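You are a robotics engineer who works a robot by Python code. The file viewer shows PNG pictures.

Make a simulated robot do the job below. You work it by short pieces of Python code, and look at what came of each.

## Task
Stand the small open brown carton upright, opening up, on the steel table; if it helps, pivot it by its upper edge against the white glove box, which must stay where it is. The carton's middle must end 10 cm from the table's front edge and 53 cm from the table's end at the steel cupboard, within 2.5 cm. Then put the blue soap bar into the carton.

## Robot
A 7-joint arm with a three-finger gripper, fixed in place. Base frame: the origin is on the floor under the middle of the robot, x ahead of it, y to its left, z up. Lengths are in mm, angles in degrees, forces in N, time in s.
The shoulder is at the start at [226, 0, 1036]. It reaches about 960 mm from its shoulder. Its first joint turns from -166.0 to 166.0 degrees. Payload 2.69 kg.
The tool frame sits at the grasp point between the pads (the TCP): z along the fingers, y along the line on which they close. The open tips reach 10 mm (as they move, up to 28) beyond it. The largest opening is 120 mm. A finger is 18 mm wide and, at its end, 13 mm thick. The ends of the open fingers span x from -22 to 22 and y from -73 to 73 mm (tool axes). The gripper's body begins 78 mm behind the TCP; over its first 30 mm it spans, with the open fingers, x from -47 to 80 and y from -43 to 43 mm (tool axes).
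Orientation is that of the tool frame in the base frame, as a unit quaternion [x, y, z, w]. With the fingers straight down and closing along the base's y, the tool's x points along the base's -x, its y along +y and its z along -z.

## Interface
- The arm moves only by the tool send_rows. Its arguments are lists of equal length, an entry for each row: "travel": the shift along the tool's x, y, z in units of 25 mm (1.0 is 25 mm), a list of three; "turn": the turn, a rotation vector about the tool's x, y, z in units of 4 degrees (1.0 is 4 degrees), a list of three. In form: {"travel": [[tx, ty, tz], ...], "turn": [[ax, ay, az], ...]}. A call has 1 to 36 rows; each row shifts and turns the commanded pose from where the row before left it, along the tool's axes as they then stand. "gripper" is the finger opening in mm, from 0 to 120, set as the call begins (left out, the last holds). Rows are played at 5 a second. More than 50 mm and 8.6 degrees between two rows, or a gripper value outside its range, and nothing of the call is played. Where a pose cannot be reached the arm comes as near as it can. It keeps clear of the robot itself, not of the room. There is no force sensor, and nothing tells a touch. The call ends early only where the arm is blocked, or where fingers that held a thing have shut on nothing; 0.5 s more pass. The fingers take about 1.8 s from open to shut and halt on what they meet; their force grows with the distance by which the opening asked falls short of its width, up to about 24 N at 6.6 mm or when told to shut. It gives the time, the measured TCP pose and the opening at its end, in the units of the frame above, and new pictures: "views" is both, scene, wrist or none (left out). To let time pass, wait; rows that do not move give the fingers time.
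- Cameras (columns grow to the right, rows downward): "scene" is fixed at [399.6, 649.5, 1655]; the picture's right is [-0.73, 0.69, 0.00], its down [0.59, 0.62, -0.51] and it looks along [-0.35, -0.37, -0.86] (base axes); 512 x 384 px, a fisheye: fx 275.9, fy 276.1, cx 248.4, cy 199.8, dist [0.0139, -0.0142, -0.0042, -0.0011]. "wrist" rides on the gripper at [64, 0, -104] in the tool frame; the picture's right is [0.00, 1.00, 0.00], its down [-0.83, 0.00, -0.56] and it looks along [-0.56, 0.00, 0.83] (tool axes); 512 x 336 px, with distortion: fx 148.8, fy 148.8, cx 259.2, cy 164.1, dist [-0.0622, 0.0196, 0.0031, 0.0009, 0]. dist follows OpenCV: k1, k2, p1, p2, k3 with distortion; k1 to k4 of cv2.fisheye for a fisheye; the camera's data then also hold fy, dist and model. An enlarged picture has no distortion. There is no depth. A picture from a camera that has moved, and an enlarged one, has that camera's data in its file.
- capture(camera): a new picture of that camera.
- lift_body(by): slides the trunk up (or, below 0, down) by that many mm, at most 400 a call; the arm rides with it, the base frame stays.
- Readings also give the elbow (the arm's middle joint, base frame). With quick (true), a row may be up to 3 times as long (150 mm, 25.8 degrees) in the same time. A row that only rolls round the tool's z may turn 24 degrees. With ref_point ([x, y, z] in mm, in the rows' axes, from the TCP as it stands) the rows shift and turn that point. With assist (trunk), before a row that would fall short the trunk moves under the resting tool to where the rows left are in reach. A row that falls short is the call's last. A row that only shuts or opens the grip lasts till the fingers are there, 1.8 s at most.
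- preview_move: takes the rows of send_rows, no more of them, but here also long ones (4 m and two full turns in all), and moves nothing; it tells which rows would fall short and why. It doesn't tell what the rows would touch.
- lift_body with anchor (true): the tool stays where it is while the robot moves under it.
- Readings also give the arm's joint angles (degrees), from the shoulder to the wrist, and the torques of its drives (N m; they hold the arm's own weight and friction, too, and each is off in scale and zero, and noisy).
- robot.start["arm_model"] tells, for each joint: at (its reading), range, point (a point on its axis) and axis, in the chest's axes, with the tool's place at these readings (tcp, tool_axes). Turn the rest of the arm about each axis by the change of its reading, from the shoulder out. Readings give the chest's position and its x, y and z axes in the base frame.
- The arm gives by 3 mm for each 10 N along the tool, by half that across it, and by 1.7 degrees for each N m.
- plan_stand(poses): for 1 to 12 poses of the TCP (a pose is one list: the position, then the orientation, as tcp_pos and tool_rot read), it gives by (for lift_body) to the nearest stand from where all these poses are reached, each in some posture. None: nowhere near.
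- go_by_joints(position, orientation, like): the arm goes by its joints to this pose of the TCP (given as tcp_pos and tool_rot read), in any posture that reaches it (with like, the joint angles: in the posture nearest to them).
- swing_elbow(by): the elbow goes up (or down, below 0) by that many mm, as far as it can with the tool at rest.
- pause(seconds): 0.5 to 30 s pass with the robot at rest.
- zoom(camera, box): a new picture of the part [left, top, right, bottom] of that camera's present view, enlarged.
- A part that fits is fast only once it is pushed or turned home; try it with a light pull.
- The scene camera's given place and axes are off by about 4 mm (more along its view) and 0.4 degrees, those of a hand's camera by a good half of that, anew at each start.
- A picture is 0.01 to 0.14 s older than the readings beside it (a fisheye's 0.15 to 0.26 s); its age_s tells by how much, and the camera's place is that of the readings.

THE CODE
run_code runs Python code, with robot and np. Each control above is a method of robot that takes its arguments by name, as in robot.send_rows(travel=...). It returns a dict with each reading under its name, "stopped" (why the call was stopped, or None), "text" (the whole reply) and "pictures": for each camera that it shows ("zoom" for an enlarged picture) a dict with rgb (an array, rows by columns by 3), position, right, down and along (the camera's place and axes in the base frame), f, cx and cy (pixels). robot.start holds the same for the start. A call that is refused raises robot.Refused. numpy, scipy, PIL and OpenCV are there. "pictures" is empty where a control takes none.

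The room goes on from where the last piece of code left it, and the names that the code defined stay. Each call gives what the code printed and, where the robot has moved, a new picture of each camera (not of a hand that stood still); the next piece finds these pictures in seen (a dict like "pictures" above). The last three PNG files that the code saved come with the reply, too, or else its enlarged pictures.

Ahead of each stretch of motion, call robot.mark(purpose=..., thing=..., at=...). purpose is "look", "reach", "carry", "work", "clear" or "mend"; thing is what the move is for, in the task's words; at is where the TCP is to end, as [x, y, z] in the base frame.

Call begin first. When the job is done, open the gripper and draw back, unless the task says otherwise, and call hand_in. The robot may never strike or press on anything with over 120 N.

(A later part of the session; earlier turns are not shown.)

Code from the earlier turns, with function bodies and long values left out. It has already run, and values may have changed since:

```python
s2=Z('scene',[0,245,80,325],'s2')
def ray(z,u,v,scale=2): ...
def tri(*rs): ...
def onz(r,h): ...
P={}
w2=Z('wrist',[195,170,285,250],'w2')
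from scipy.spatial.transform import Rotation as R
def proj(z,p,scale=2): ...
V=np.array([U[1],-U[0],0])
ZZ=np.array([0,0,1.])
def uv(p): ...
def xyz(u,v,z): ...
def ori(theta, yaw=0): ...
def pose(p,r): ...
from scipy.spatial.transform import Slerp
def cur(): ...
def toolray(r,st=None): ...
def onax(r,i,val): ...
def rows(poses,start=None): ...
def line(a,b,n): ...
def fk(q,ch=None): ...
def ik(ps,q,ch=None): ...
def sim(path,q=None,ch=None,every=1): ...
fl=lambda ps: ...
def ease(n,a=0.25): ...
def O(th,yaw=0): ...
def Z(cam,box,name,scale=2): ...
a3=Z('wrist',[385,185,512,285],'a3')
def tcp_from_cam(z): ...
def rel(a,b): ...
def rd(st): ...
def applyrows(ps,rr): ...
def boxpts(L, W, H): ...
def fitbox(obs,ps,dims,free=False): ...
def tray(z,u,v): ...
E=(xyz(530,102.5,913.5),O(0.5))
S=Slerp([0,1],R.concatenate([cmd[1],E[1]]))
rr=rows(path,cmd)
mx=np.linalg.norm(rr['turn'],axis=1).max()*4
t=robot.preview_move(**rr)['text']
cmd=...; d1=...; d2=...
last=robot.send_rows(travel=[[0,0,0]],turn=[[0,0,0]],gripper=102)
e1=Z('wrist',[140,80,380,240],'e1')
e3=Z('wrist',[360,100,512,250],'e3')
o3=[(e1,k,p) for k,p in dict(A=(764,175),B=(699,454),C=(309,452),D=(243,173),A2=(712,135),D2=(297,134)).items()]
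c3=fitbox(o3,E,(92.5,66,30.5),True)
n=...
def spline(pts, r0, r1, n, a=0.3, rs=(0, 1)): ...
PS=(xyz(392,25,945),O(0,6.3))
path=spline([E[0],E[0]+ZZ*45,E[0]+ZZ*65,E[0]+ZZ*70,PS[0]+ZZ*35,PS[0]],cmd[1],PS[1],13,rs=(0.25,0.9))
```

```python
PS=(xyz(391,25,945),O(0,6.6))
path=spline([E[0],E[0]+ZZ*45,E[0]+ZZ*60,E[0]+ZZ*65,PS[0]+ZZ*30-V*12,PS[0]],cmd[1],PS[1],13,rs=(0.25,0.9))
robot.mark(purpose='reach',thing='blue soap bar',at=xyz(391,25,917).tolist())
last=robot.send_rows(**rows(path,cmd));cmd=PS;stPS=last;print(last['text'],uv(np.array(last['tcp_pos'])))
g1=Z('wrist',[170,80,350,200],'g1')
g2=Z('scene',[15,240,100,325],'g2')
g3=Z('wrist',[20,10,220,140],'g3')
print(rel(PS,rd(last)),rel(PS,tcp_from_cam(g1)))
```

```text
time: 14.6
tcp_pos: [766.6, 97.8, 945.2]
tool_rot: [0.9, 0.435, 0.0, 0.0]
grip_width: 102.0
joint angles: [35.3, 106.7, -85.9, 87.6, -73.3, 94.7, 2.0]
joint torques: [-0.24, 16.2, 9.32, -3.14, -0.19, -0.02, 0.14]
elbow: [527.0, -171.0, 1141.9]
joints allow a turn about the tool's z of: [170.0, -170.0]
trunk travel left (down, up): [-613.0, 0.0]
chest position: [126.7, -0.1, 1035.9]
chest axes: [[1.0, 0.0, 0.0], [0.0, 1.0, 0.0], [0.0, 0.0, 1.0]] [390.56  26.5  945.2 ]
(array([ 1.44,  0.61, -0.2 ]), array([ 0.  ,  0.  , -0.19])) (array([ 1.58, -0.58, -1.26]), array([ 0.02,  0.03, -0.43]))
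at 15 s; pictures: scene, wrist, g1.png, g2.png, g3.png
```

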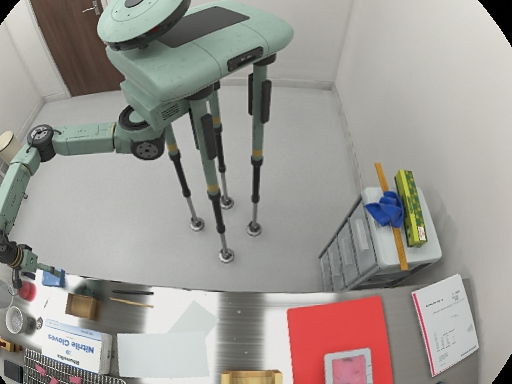

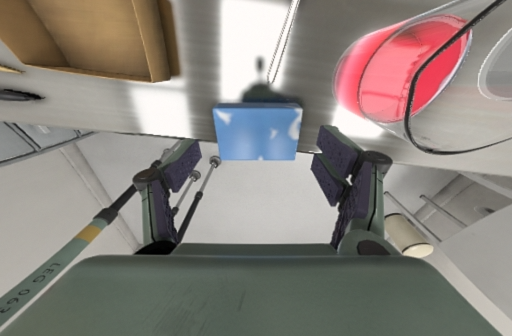

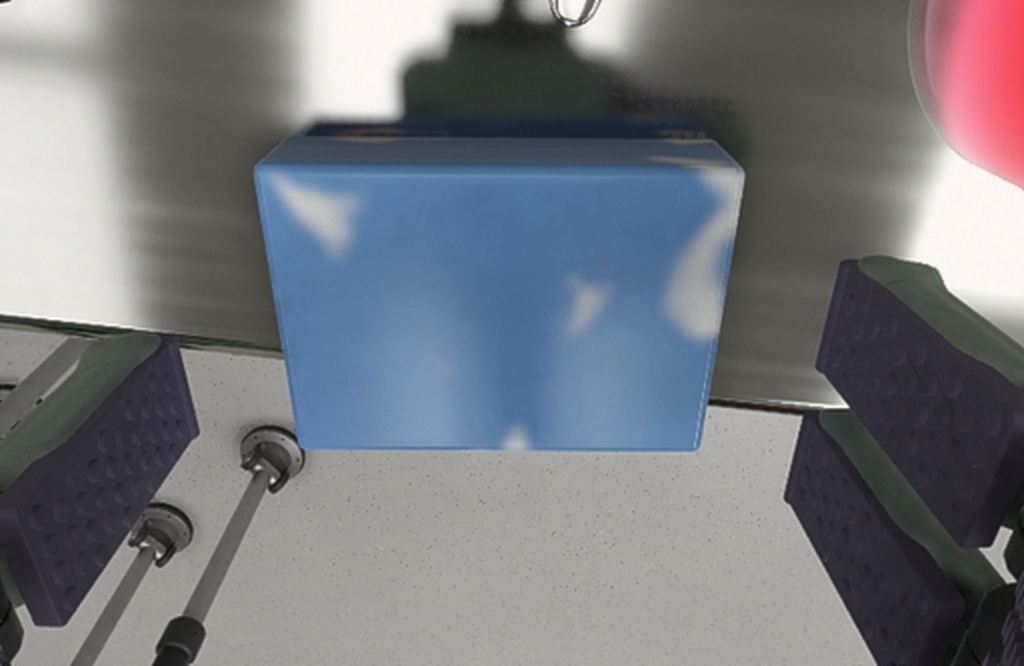

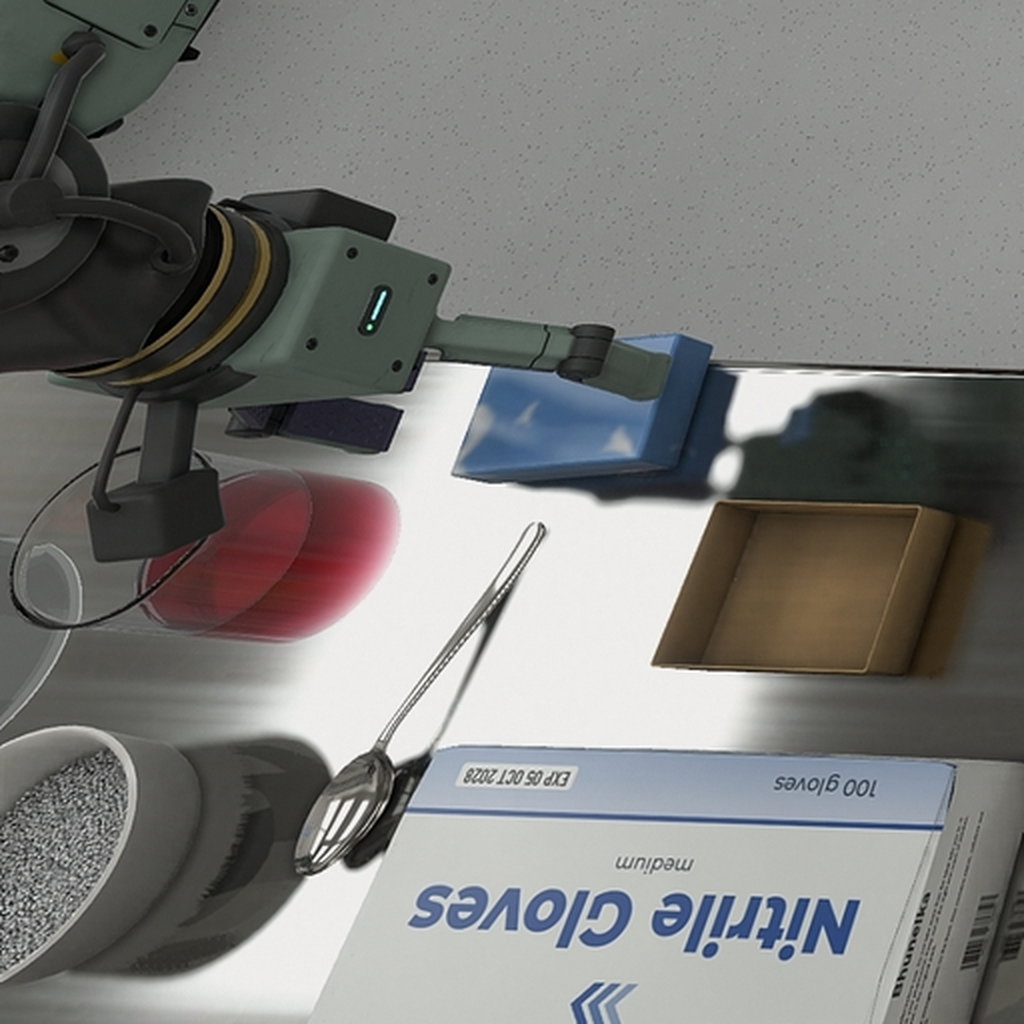

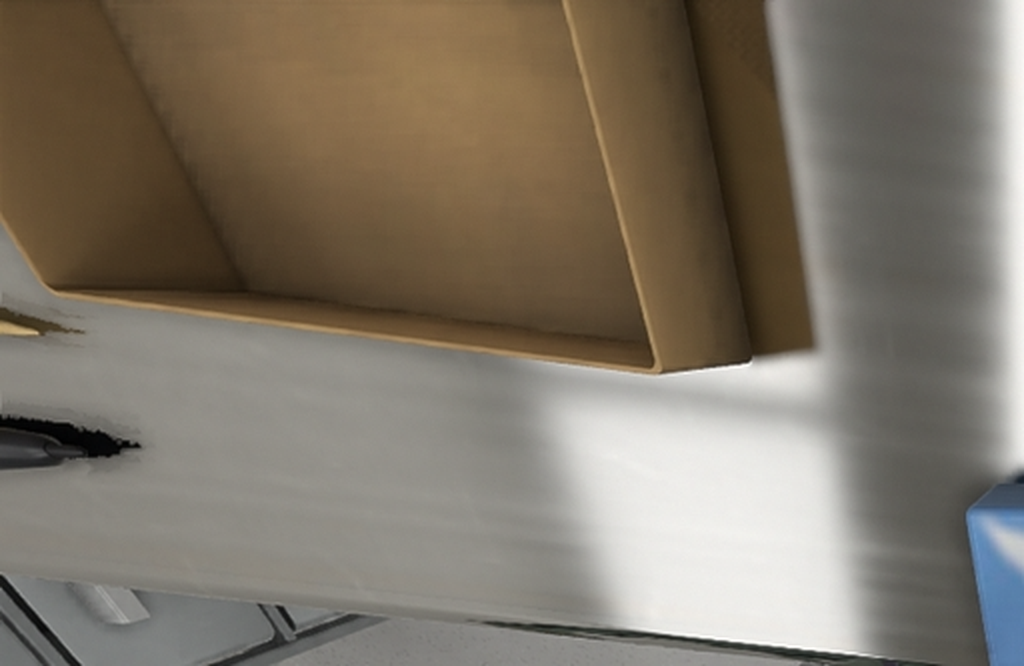

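```python
o4=[(g1,k,p) for k,p in dict(A=(746,169),B=(699,451),C=(299,449),D=(253,167),A2=(712,140),D2=(290,137)).items()]
for L in (82,83,84):
    c4=fitbox(o4,(xyz(391,25,907),PS[1]),(L,57,24),True);print('soap',uv(c4[0]),'in cam tool',rel(tcp_from_cam(g1),c4))
for n,c,d,e_ in [('sp1',(934,523),(385,550),(699,451)),('sp4',(553,88),(481,406),(746,169))]:
    p,e=tri(ray(a3,*c),ray(e3,*d),ray(g1,*e_));print(n,uv(p),e)
print('tips102',onax(tray(g1,177,337),1,-52.5),onax(tray(g1,199,432),1,-52.5),onax(tray(g1,840,262),1,49.5),onax(tray(g1,817,370),1,49.5),onax(tray(g1,804,414),1,49.5),onax(tray(g1,784,498),1,49.5))
for n,a,b in [('B',(657,374),(699,454)),('C',(50,292),(309,452))]:
    p,e=tri(ray(g3,*a),ray(e1,*b));print(n,uv(p),e)
print(uv(onz(ray(g3,751,362),883)),uv(onz(ray(g3,657,374),914)))
print('edge',[uv(onz(ray(g1,*a),883)) for a in [(0,328),(280,357),(710,405)]],[uv(onz(ray(e1,*a),883)) for a in [(200,531),(760,532)]])
```

```text
rms 0.59 dims 82 55.15812015958049 25.72184233424958
soap [393.97  30.56 912.44] in cam tool (array([ 4.28, -1.69, 33.82]), array([-0.05, -0.94,  0.34]))
rms 0.58 dims 83 55.82525049612574 26.01942425378014
soap [393.91  29.84 910.76] in cam tool (array([ 3.56, -1.71, 35.5 ]), array([-0.05, -0.94,  0.34]))
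rms 0.58 dims 84 56.49208151366154 26.316348455469385
soap [393.84  29.12 909.08] in cam tool (array([ 2.83, -1.73, 37.18]), array([-0.05, -0.94,  0.34]))
sp1 [347.26   2.46 906.52] [1.1, 1.0, 1.5]
sp4 [354.44  59.59 906.71] [1.3, 1.0, 2.2]
tips102 [ 11.33 -52.5   12.27] [ -5.78 -52.5   11.54] [23.58 49.5  12.02] [ 6.17 49.5  11.  ] [-2.5  49.5  11.95] [-19.87  49.5   11.95]
B [486.55  69.37 915.95] [0.6, 0.6]
C [577.89  69.34 915.81] [0.7, 0.7]
[487.75  69.43 883.  ] [487.36  69.53 914.  ]
edge [array([504.81,   2.94, 883.  ]), array([442.21,   3.41, 883.  ]), array([340.23,   3.24, 883.  ])] [array([636.75,   1.81, 883.  ]), array([444.75,   2.84, 883.  ])]
at 15 s; pictures: none, as the robot has not moved
```

```python
GS=(PS[0]+PS[1].apply([0.3,-0.2,33.5]),PS[1])
last=robot.send_rows(**rows(line(cmd,GS,4),cmd),gripper=96);cmd=GS;print(uv(np.array(last['tcp_pos'])),last['grip_width'],last['stopped'])
h0=Z('wrist',[140,80,380,240],'h0')
last=robot.send_rows(travel=[[0,0,0]],turn=[[0,0,0]],gripper=79.5);stGS=last;print(last['text'])
h1=Z('wrist',[140,80,380,240],'h1')
h2=Z('scene',[15,240,100,325],'h2')
print(rel(GS,rd(last)),rel(GS,tcp_from_cam(h1)))
```

```text
[390.77  26.28 912.7 ] 95.8 None
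time: 16.9
tcp_pos: [766.2, 97.7, 912.8]
tool_rot: [0.9, 0.435, 0.0, 0.0]
grip_width: 85.2
joint angles: [35.5, 104.4, -88.1, 89.4, -75.5, 92.0, 2.7]
joint torques: [0.81, 17.38, 10.02, -2.16, -0.17, -0.03, 0.09]
elbow: [529.2, -174.3, 1127.1]
joints allow a turn about the tool's z of: [170.0, -170.0]
trunk travel left (down, up): [-613.0, 0.0]
chest position: [126.7, -0.1, 1035.9]
chest axes: [[1.0, 0.0, 0.0], [0.0, 1.0, 0.0], [0.0, 0.0, 1.0]]
(array([ 0.81,  0.56, -1.3 ]), array([ 0.  ,  0.  , -0.19])) (array([ 1.62,  0.11, -1.41]), array([ 0.05,  0.17, -0.53]))
at 17 s; pictures: scene, wrist, h0.png, h1.png, h2.png
```

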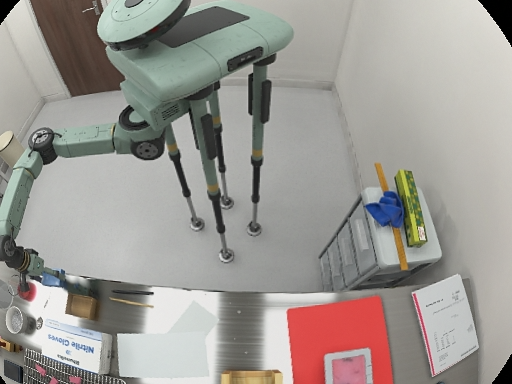

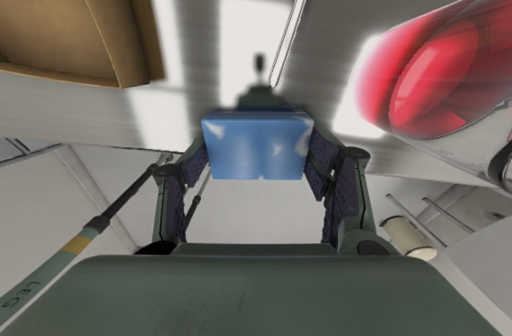

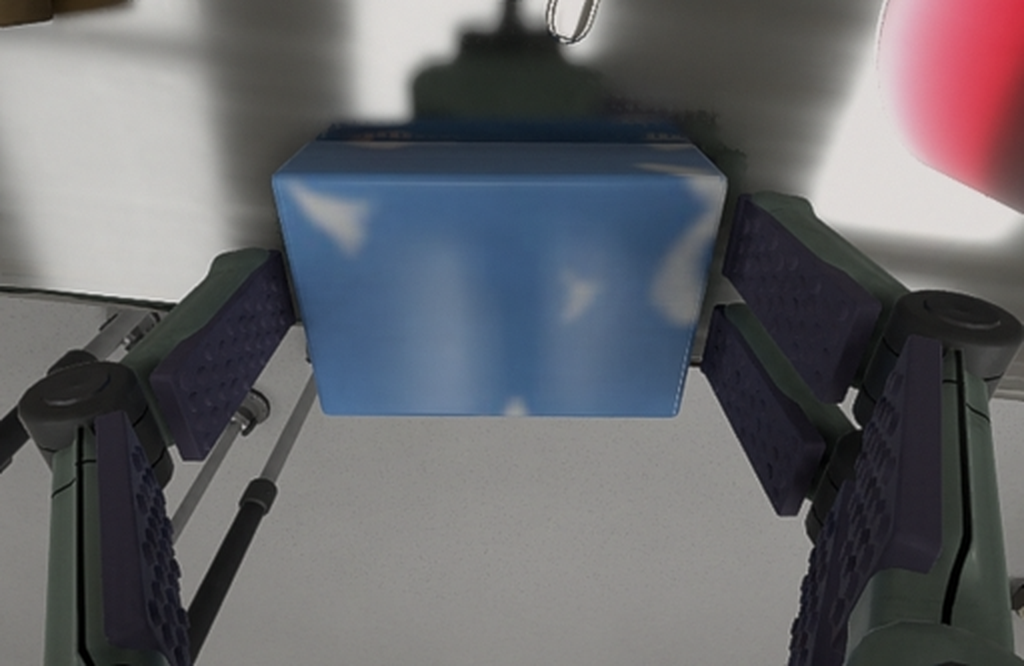

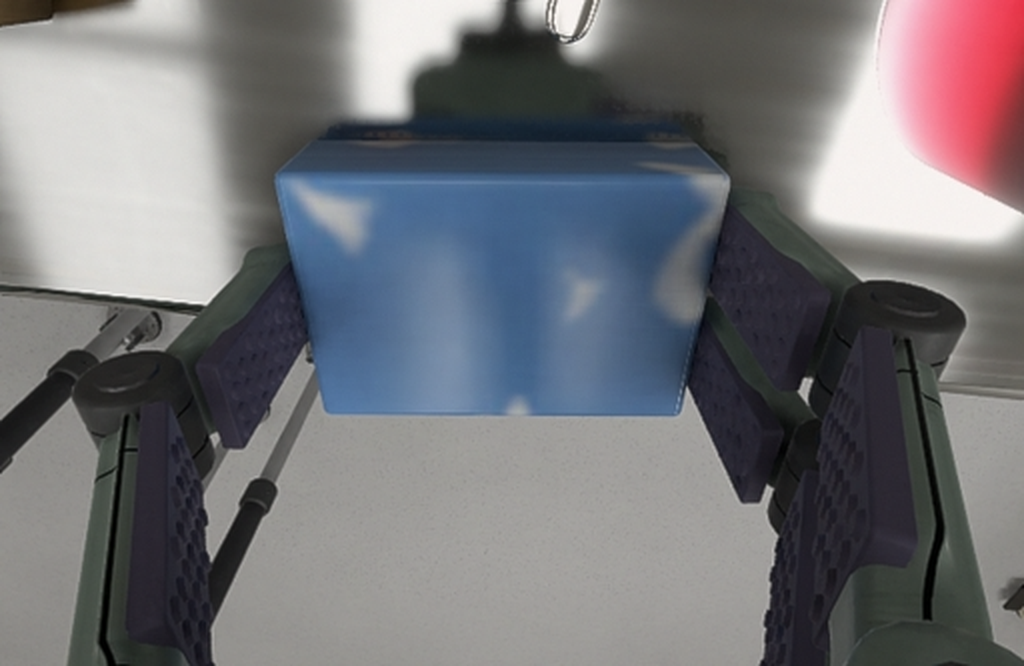

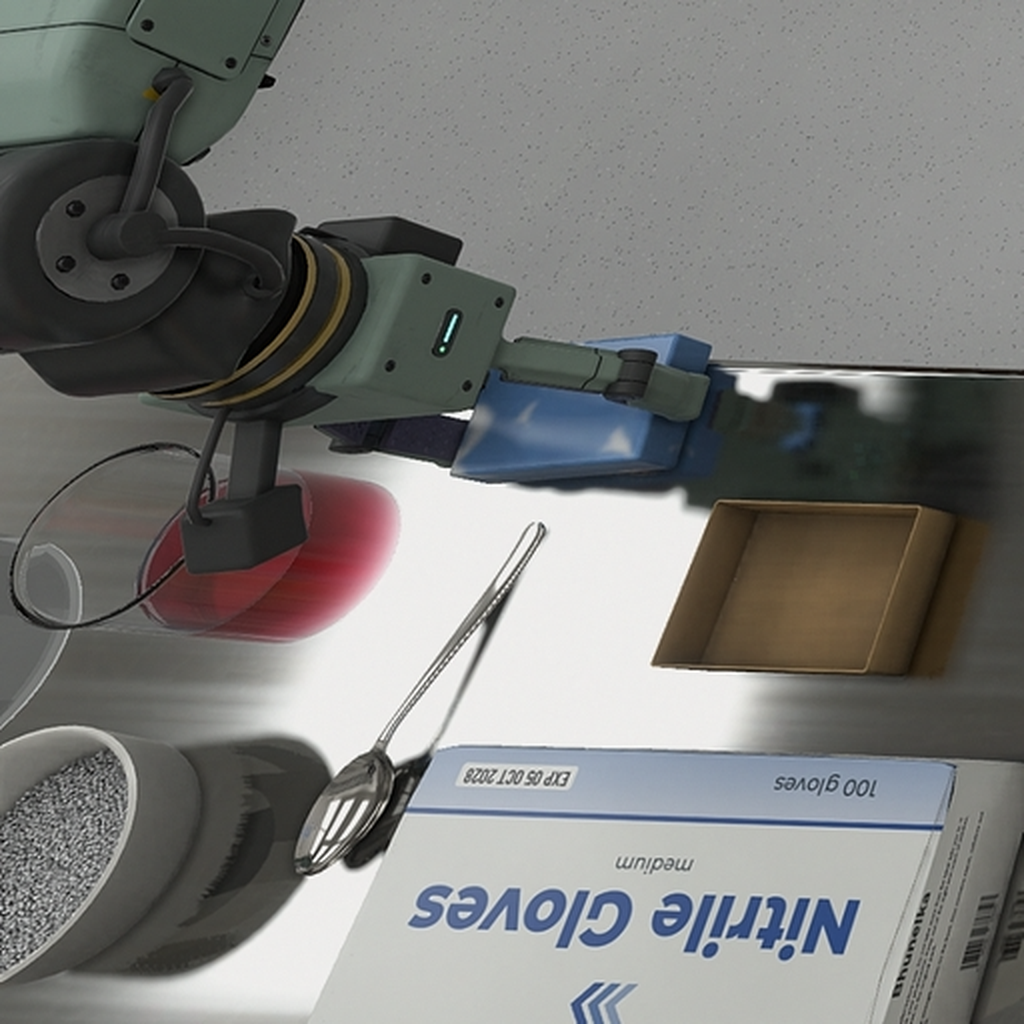

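```python
o5=[(h1,k,p) for k,p in dict(A=(731,177),B=(681,416),C=(325,414),D=(274,176),A2=(693,143),D2=(313,141)).items()]
c5=fitbox(o5,GS,(85.3,57,26),True);sh=rel(tcp_from_cam(h1),c5);print('soap',uv(c5[0]),'in cam tool',sh)
ch=rel(tcp_from_cam(e1),c3);dx=ch[0][0]-sh[0][0];dy=ch[0][1]-sh[0][1];print(dx,dy)
Rv=O(0)
PI=(E[0]+Rv.apply([dx,dy,0])+ZZ*38,Rv);print(uv(PI[0]))
path=spline([GS[0],GS[0]+ZZ*45,GS[0]+ZZ*60,PI[0]+ZZ*22,PI[0]],cmd[1],PI[1],13,rs=(0.2,0.85))
for p,r in path: print(uv(p).round(0),end=' ')
t=robot.preview_move(**rows(path,cmd))['text'];print(t)
if t.startswith('every') and abs(dx)<6:
    robot.mark(purpose='carry',thing='blue soap bar',at=(PI[0]-ZZ*20).tolist())
    last=robot.send_rows(**rows(path,cmd));cmd=PI;stPI=last;print(last['text'])
    i1=Z('wrist',[170,80,350,200],'i1')
    i2=Z('scene',[50,275,110,335],'i2')
    print(rel(PI,rd(last)),rel(PI,tcp_from_cam(i1)))
```

```text
rms 0.36 dims 85.3 56.99484747136695 26.433840371853865
soap [393.06  28.15 907.24] in cam tool (array([ 1.44, -1.58,  5.67]), array([ 0.11, -0.85,  0.27]))
-2.2746072994372626 0.23369325210282388
[529.77 100.23 951.5 ]
[391.  25. 914.] [391.  25. 922.] [393.  26. 936.] [403.  32. 951.] [420.  41. 960.] [439.  51. 964.] [457.  61. 966.] [476.  71. 966.] [495.  81. 965.] [512.  90. 962.] [523.  97. 959.] [529. 100. 954.] [530. 100. 952.] every row is in reach
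time: 19.8
tcp_pos: [721.1, 249.8, 951.2]
tool_rot: [0.924, 0.384, 0.001, 0.001]
grip_width: 85.2
joint angles: [18.2, 109.4, -88.1, 86.2, -70.9, 93.0, 23.7]
joint torques: [0.71, 17.19, 10.24, -3.16, -0.18, -0.03, 0.08]
elbow: [558.3, -73.5, 1155.8]
joints allow a turn about the tool's z of: [150.0, -190.0]
trunk travel left (down, up): [-613.0, 0.0]
chest position: [126.9, -0.1, 1035.9]
chest axes: [[1.0, 0.0, -0.0002], [0.0, 1.0, 0.0], [0.0002, 0.0, 1.0]]
(array([ 1.09, -0.71,  0.3 ]), array([-0.15,  0.06, -0.33])) (array([ 0.66, -0.91,  0.57]), array([-0.13,  0.16, -0.5 ]))
at 20 s; pictures: scene, wrist, i1.png, i2.png
```

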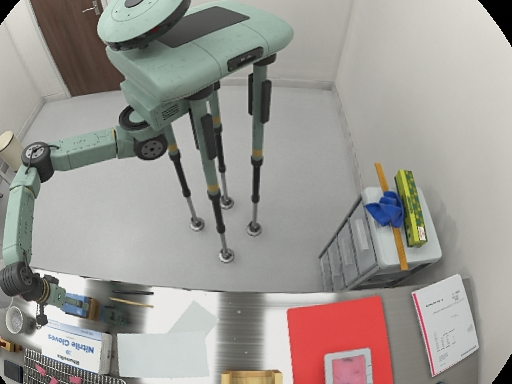

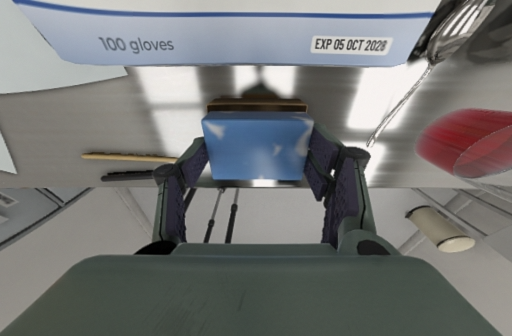

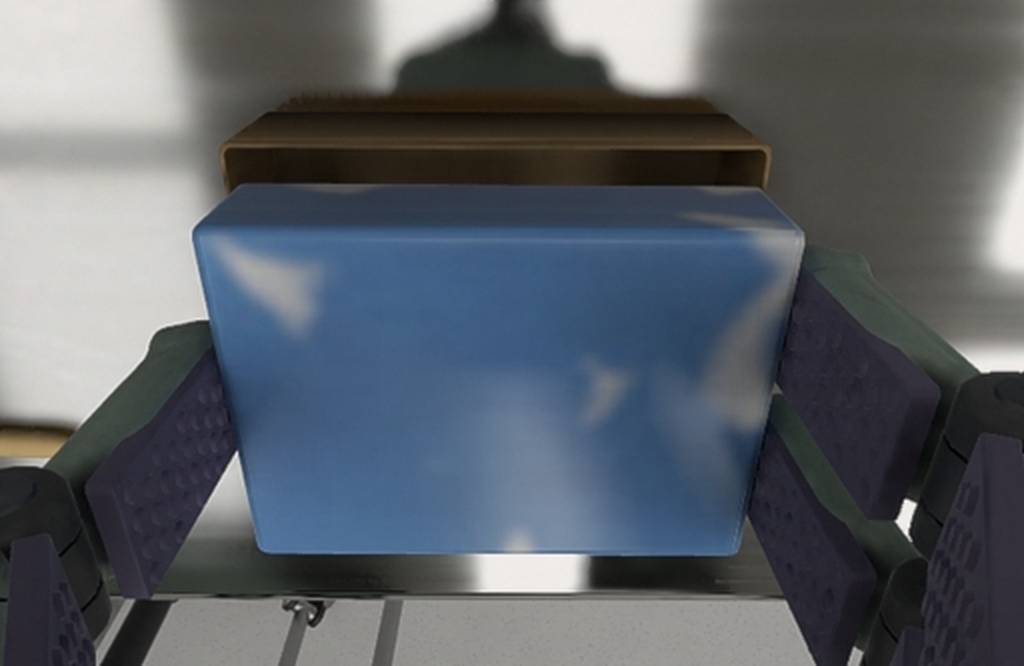

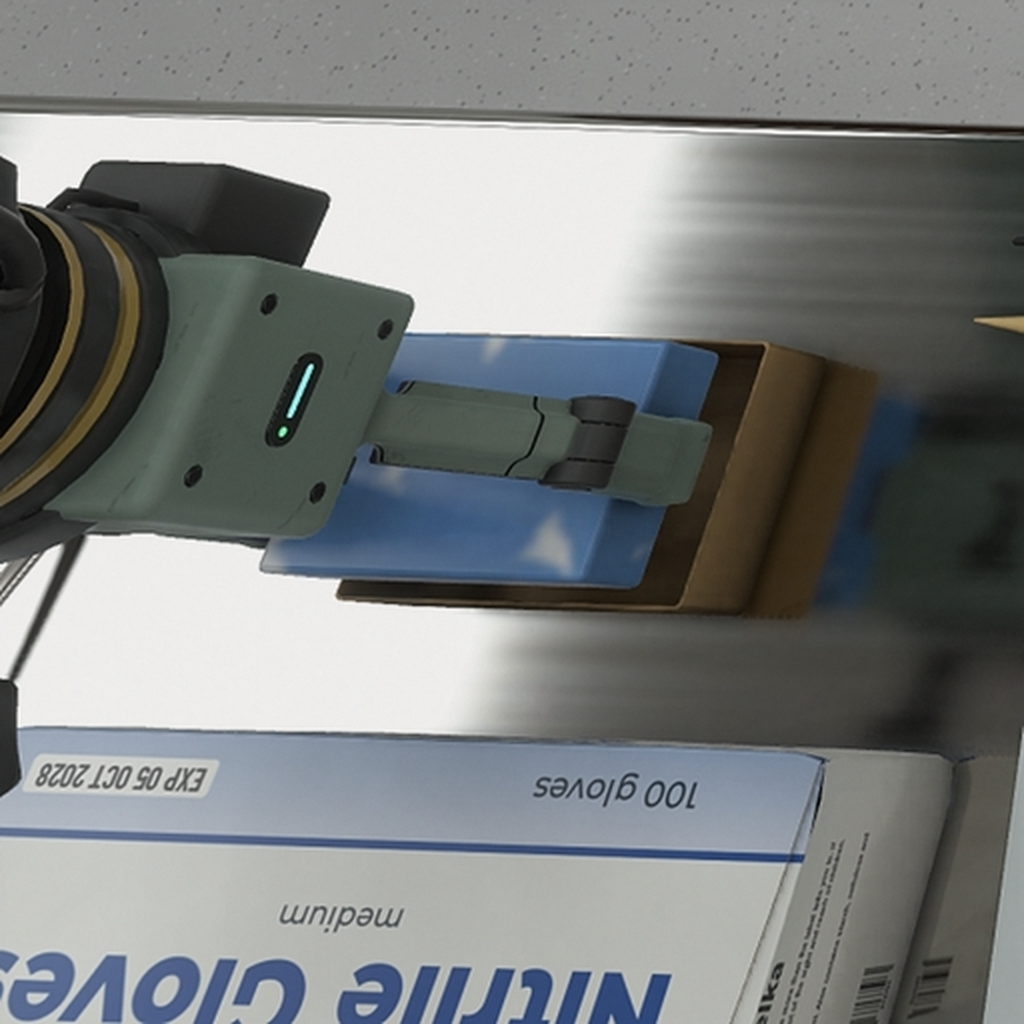

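```python
for zc in (35.5,36.5,37.5):
    a=onax(tray(i1,217,144),2,zc);b=onax(tray(i1,774,146),2,zc);print('rim',a,b,b[1]-a[1])
a=onax(tray(i1,238,183),2,32.5);b=onax(tray(i1,759,186),2,32.5);print('soap',a,b,b[1]-a[1])
print('scene soap',[uv(onz(ray(i2,*a),920)) for a in [(719,351),(639,589)]])
print('scene rim',[uv(onz(ray(i2,*a),915.5)) for a in [(769,342),(682,611),(334,600)]])
print('pad root 85',onax(tray(h1,243,447),1,-44.1),onax(tray(h1,741,501),1,41.1),'96',onax(tray(h0,203,459),1,-49.4),onax(tray(h0,780,515),1,46.4),'tip96',onax(tray(h0,703,367),1,46.4),onax(tray(h0,738,198),1,46.4),onax(tray(h0,279,252),1,-49.4))
```

```text
rim [ 35.41 -48.31  35.5 ] [35.1 44.  35.5] 92.31002073039076
rim [ 35.21 -48.65  36.5 ] [34.89 44.32 36.5 ] 92.97174130910324
rim [ 35.  -49.   37.5] [34.69 44.63 37.5 ] 93.63346188781571
soap [ 29.9  -45.03  32.5 ] [29.42 41.73 32.5 ] 86.7570717314074
scene soap [array([567.79,  66.54, 920.  ]), array([569.23, 125.57, 920.  ])]
scene rim [array([578.03,  63.21, 915.5 ]), array([579.92, 130.16, 915.5 ]), array([485.86, 130.7 , 915.5 ])]
pad root 85 [ -3.11 -44.1  -31.66] [-16.45  41.1  -31.26] 96 [ -2.99 -49.4  -34.59] [-15.69  46.4  -35.09] tip96 [-17.95  46.4   12.31] [23.22 46.4  13.64] [ 11.69 -49.4   12.88]
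at 20 s; pictures: none, as the robot has not moved
```

```python
IN=(PI[0]+PI[1].apply([0.8,-0.5,17.8]),PI[1])
last=robot.send_rows(**rows(line(cmd,IN,4),cmd));cmd=IN;print(last['text'])
j1=Z('wrist',[170,80,350,200],'j1')
j2=Z('scene',[50,275,110,335],'j2')
print(rel(IN,rd(last)),rel(IN,tcp_from_cam(j1)))
```

```text
time: 20.9
tcp_pos: [722.1, 249.2, 939.2]
tool_rot: [0.924, 0.383, 0.004, 0.009]
grip_width: 84.8
joint angles: [18.0, 108.8, -89.3, 87.0, -72.3, 92.0, 24.4]
joint torques: [-0.21, 13.6, 7.22, -1.85, 0.24, -0.74, 0.1]
elbow: [558.5, -73.0, 1150.4]
joints allow a turn about the tool's z of: [150.0, -190.0]
trunk travel left (down, up): [-613.0, 0.0]
chest position: [124.9, -0.3, 1036.1]
chest axes: [[1.0, 0.0, 0.0008], [0.0, 1.0, 0.0004], [-0.0008, -0.0004, 1.0]]
(array([ 0.58,  0.92, -5.5 ]), array([-1.13,  0.03, -0.23])) (array([ 0.68, -0.28, -5.8 ]), array([-1.3 ,  0.3 , -0.37]))
at 21 s; pictures: scene, wrist, j1.png, j2.png
```

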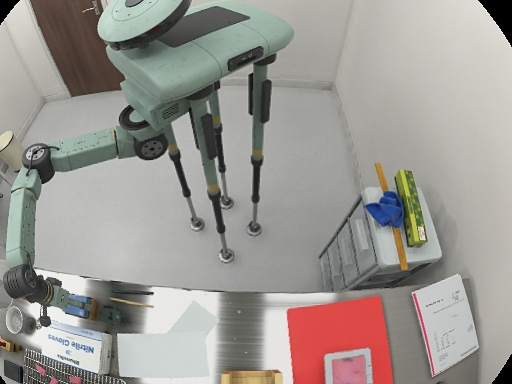

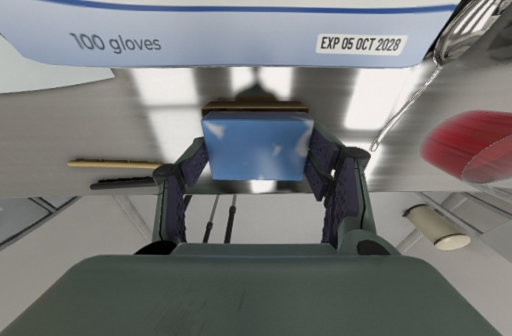

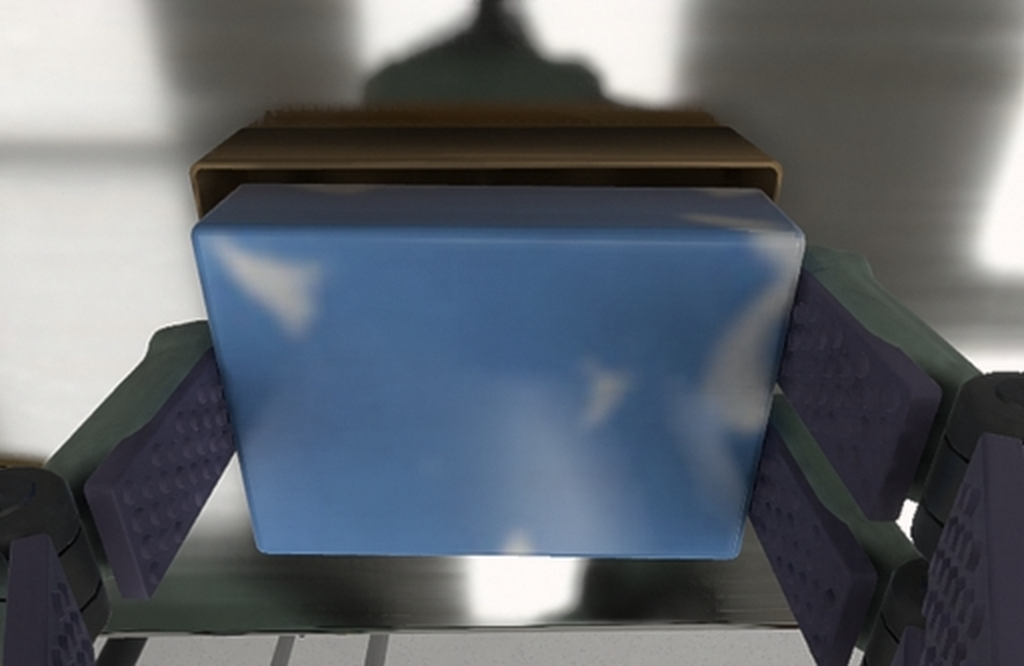

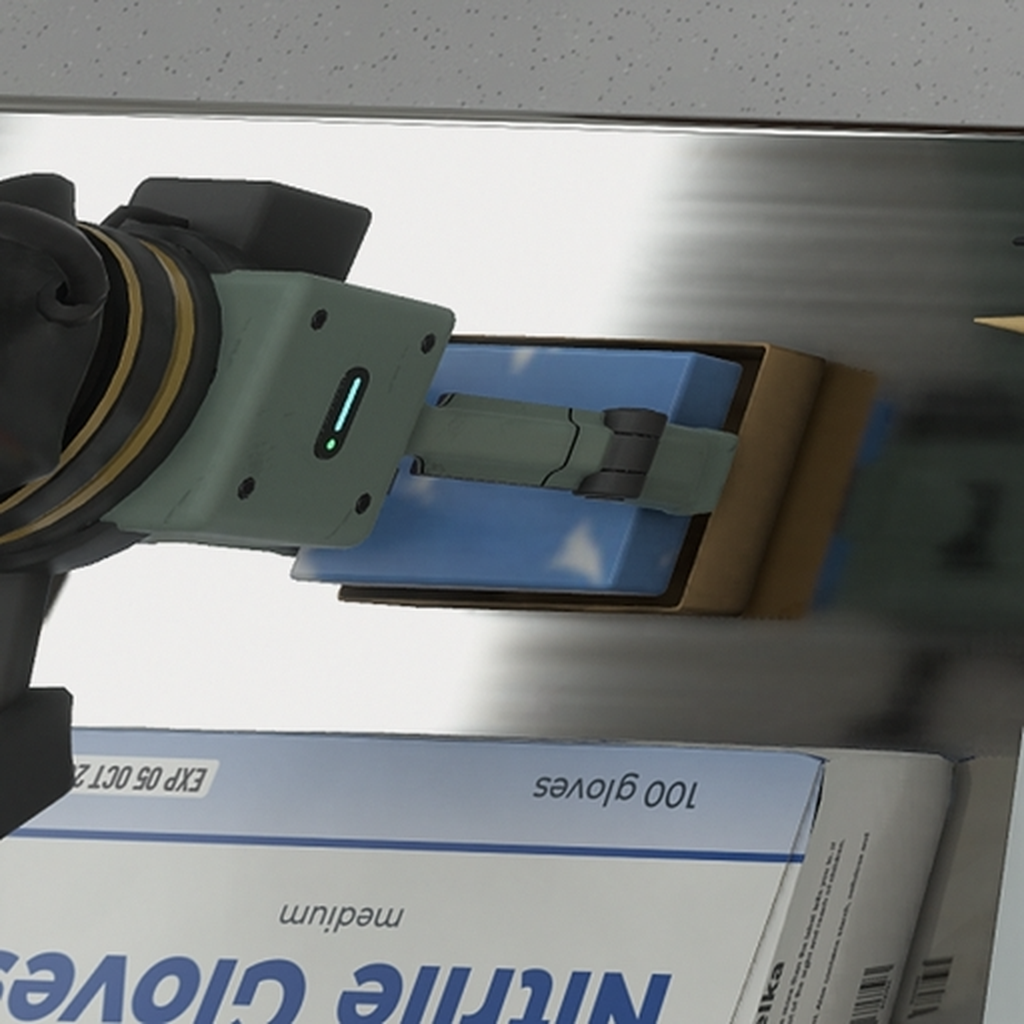

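```python
for zc in (23,24,25,26,27):
    a=onax(tray(j1,189,164),2,zc);b=onax(tray(j1,785,163),2,zc);print('rim',a,b,b[1]-a[1])
print(uv(tcp_from_cam(i1)[0]),uv(tcp_from_cam(j1)[0]))
print('rim before',uv(onz(ray(i1,217,144),915)),uv(onz(ray(i1,774,146),915)))
for h in (915,913,911): print('rim now',uv(onz(ray(j1,189,164),h)),uv(onz(ray(j1,785,163),h)))
k1=Z('wrist',[270,90,345,146],'k1')
k2=Z('wrist',[170,90,245,146],'k2')
k3=Z('scene',[60,288,100,328],'k3')
```

```text
rim [ 35.09 -48.86  23.  ] [35.23 42.19 23.  ] 91.04638890488366
rim [ 34.86 -49.24  24.  ] [35.01 42.52 24.  ] 91.76328960492211
rim [ 34.63 -49.63  25.  ] [34.78 42.85 25.  ] 92.48019030496056
rim [ 34.4  -50.01  26.  ] [34.55 43.18 26.  ] 93.19709100499902
rim [ 34.18 -50.4   27.  ] [34.33 43.52 27.  ] 93.91399170503749
[530.67 100.89 950.93] [530.54 101.7  939.5 ]
rim before [579.35 135.89 915.  ] [486.7  136.34 915.  ]
rim now [579.3  136.47 915.  ] [487.13 136.74 915.  ]
rim now [580.02 136.02 913.  ] [486.41 136.3  913.  ]
rim now [580.73 135.58 911.  ] [485.69 135.86 911.  ]
at 21 s; pictures: k1.png, k2.png, k3.png
```

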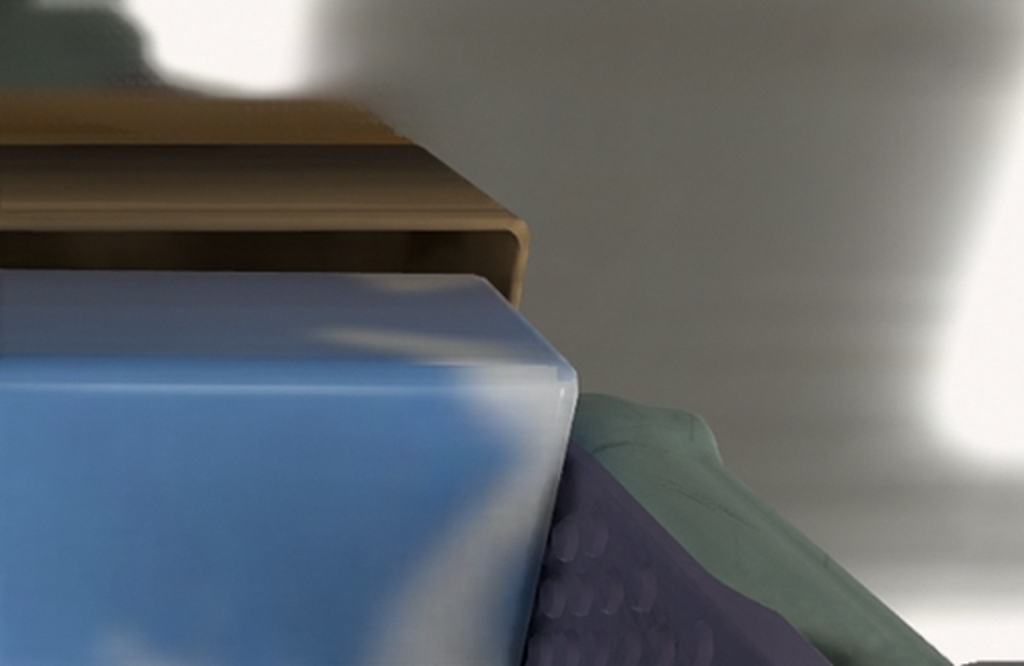

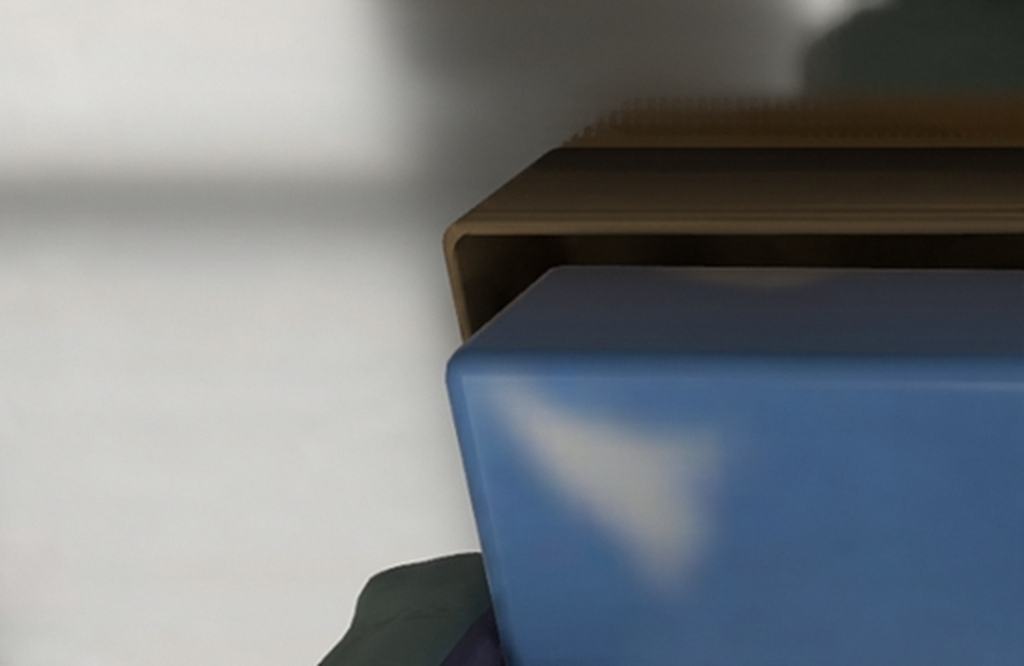

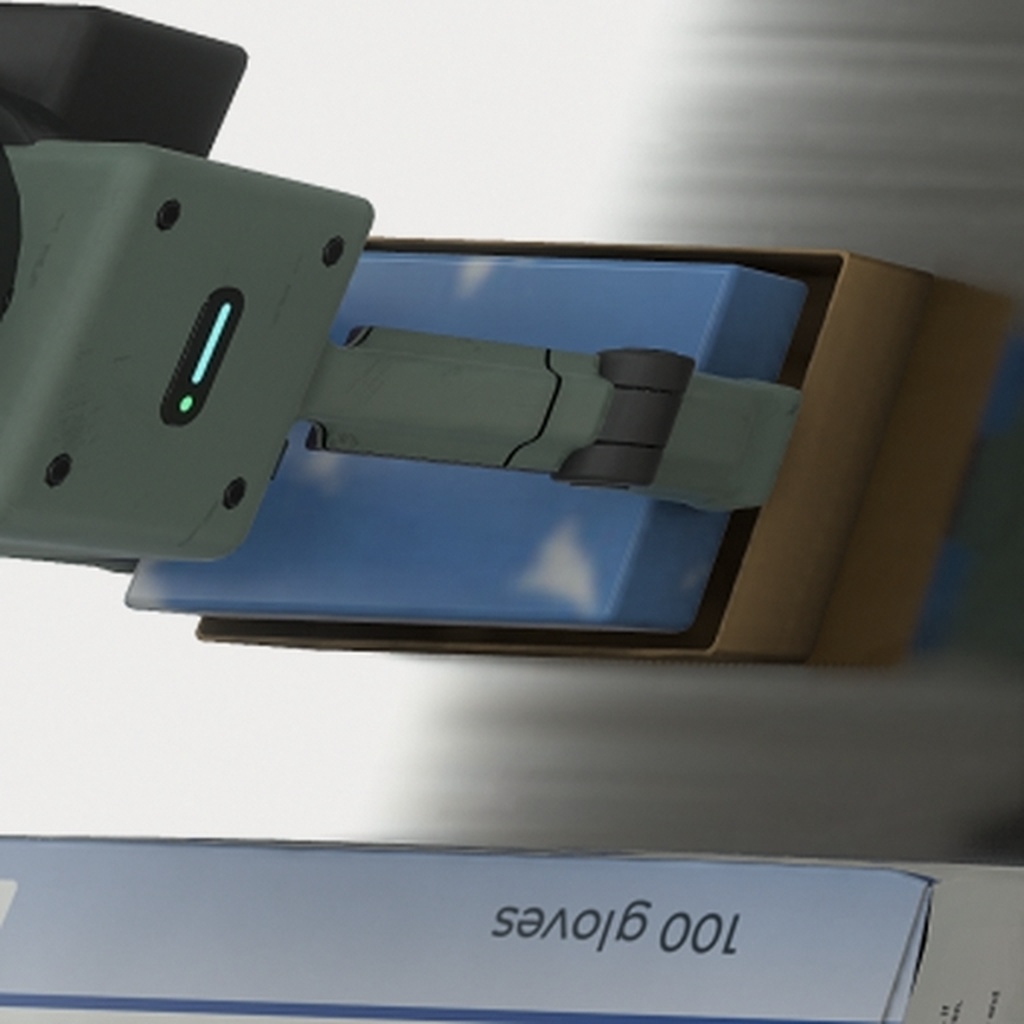

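```python
def about(ps,shift,rot,ref):
    r=ps[1]*R.from_rotvec(np.radians(rot));ref=np.array(ref,float)
    return ps[0]+ps[1].apply(np.array(shift)+ref)-r.apply(ref),r
M1=about(IN,[0,0,-8],[-3.5,0,0],[0,0,31])
M2=about(IN,[0,-0.8,-11],[-5,0,0],[0,0,31])
M3=about(IN,[0,-2.3,-11],[-5,0,0],[0,0,31])
robot.mark(purpose='mend',thing='blue soap bar',at=M3[0].tolist())
last=robot.send_rows(**rows([M1,M2,M3],cmd));cmd=M3;print(last['text'])
l1=Z('wrist',[170,80,350,200],'l1')
l2=Z('scene',[60,288,100,328],'l2')
print(rel(M3,rd(last)),rel(M3,tcp_from_cam(l1)))
```

```text
time: 21.9
tcp_pos: [718.3, 254.0, 943.8]
tool_rot: [0.923, 0.382, 0.017, 0.038]
grip_width: 85.0
joint angles: [16.8, 110.7, -90.1, 88.2, -73.7, 92.5, 26.5]
joint torques: [-0.2, 17.88, 10.22, -4.19, -0.2, 0.19, 0.09]
elbow: [558.1, -59.1, 1162.7]
joints allow a turn about the tool's z of: [150.0, -200.0]
trunk travel left (down, up): [-613.0, 0.0]
chest position: [125.4, -0.8, 1035.5]
chest axes: [[1.0, 0.0, 0.0], [0.0, 1.0, 0.0], [0.0, 0.0, 1.0]]
(array([ 1.26, -0.23,  0.77]), array([ 0.23,  0.15, -0.16])) (array([ 1.51, -0.99, -0.63]), array([ 0.15,  0.35, -0.39]))
at 22 s; pictures: scene, wrist, l1.png, l2.png
```

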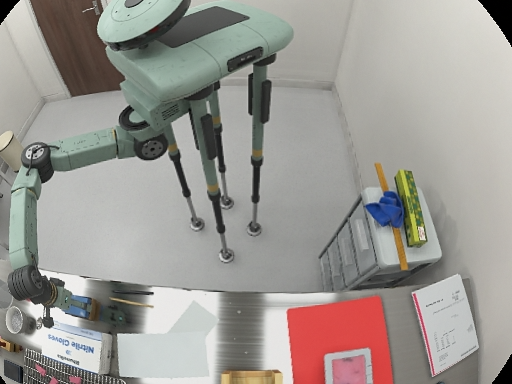

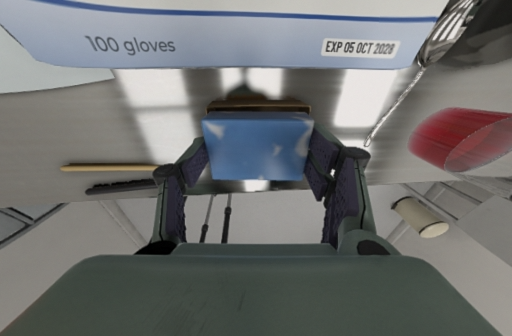

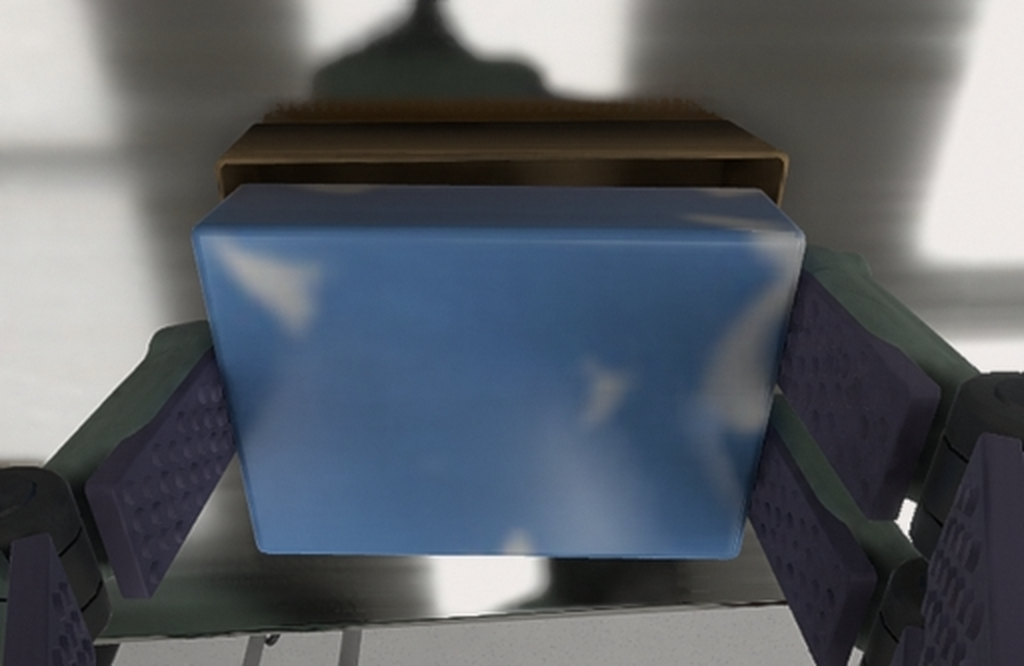

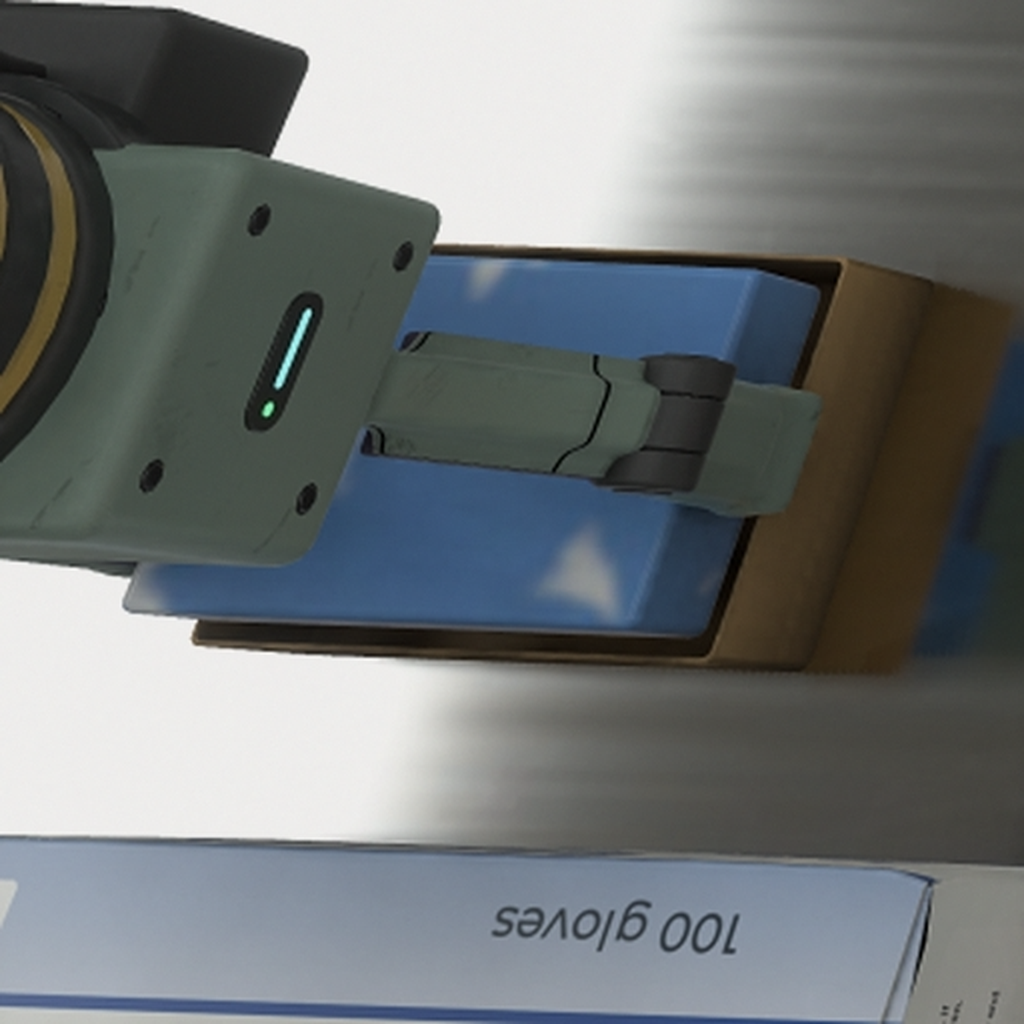

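```python
T=tcp_from_cam(l1)
for h in (914,915,916):
    a=onz(ray(l1,216,160),h);b=onz(ray(l1,791,153),h);print('rim',uv(a),uv(b),np.linalg.norm(a-b))
for zb in (30.2,32):
    print('soap',[uv(T[0]+T[1].apply([30,y,zb])) for y in (-44.25,41.05)])
print('scene rim',[uv(onz(ray(l2,*a),915.5)) for a in [(843,257),(713,662),(190,644)]])
print('scene soap',[uv(onz(ray(l2,*a),910.5)) for a in [(823,286),(702,638)]])
```

```text
rim [580.26 137.05 914.  ] [486.73 137.08 914.  ] 93.53084694638063
rim [580.   137.27 915.  ] [487.16 137.29 915.  ] 92.83853867882789
rim [579.74 137.48 916.  ] [487.6  137.51 916.  ] 92.14623041127517
soap [array([578.06, 132.42, 911.46]), array([493.07, 132.99, 918.66])]
soap [array([577.91, 132.43, 909.66]), array([492.92, 133.  , 916.87])]
scene rim [array([577.63,  64.59, 915.5 ]), array([579.7 , 131.18, 915.5 ]), array([486.12, 131.48, 915.5 ])]
scene soap [array([572.66,  69.08, 910.5 ]), array([573.14, 127.34, 910.5 ])]
at 22 s; pictures: none, as the robot has not moved
```

```python
N=[about(IN,[0,y,z],[a,0,0],[0,0,31]) for y,z,a in [(-2.2,-9.5,-3.6),(-2.1,-6.5,-1.6),(-2,-3,-0.3),(-2,-0.8,0)]]
robot.mark(purpose='carry',thing='blue soap bar',at=N[-1][0].tolist())
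last=robot.send_rows(**rows(N,cmd));cmd=N[-1];print(last['text'])
m1=Z('wrist',[170,80,350,200],'m1')
m2=Z('scene',[60,288,100,328],'m2')
print(rel(cmd,rd(last)),rel(cmd,tcp_from_cam(m1)))
```

```text
time: 23.2
tcp_pos: [719.9, 252.4, 935.7]
tool_rot: [0.924, 0.383, 0.0, 0.001]
grip_width: 85.0
joint angles: [17.9, 108.3, -89.3, 86.9, -71.9, 91.7, 24.4]
joint torques: [0.21, 17.44, 10.29, -3.1, -0.2, 0.02, 0.13]
elbow: [563.0, -72.2, 1148.5]
joints allow a turn about the tool's z of: [150.0, -190.0]
trunk travel left (down, up): [-613.0, 0.0]
chest position: [125.5, -0.8, 1035.5]
chest axes: [[1.0, 0.0, -0.0001], [0.0, 1.0, 0.0], [0.0001, 0.0, 1.0]]
(array([ 1.27, -0.9 , -1.2 ]), array([-0.11, -0.04, -0.23])) (array([ 1.99, -0.61, -2.02]), array([-0.16,  0.16, -0.64]))
at 23 s; pictures: scene, wrist, m1.png, m2.png
```

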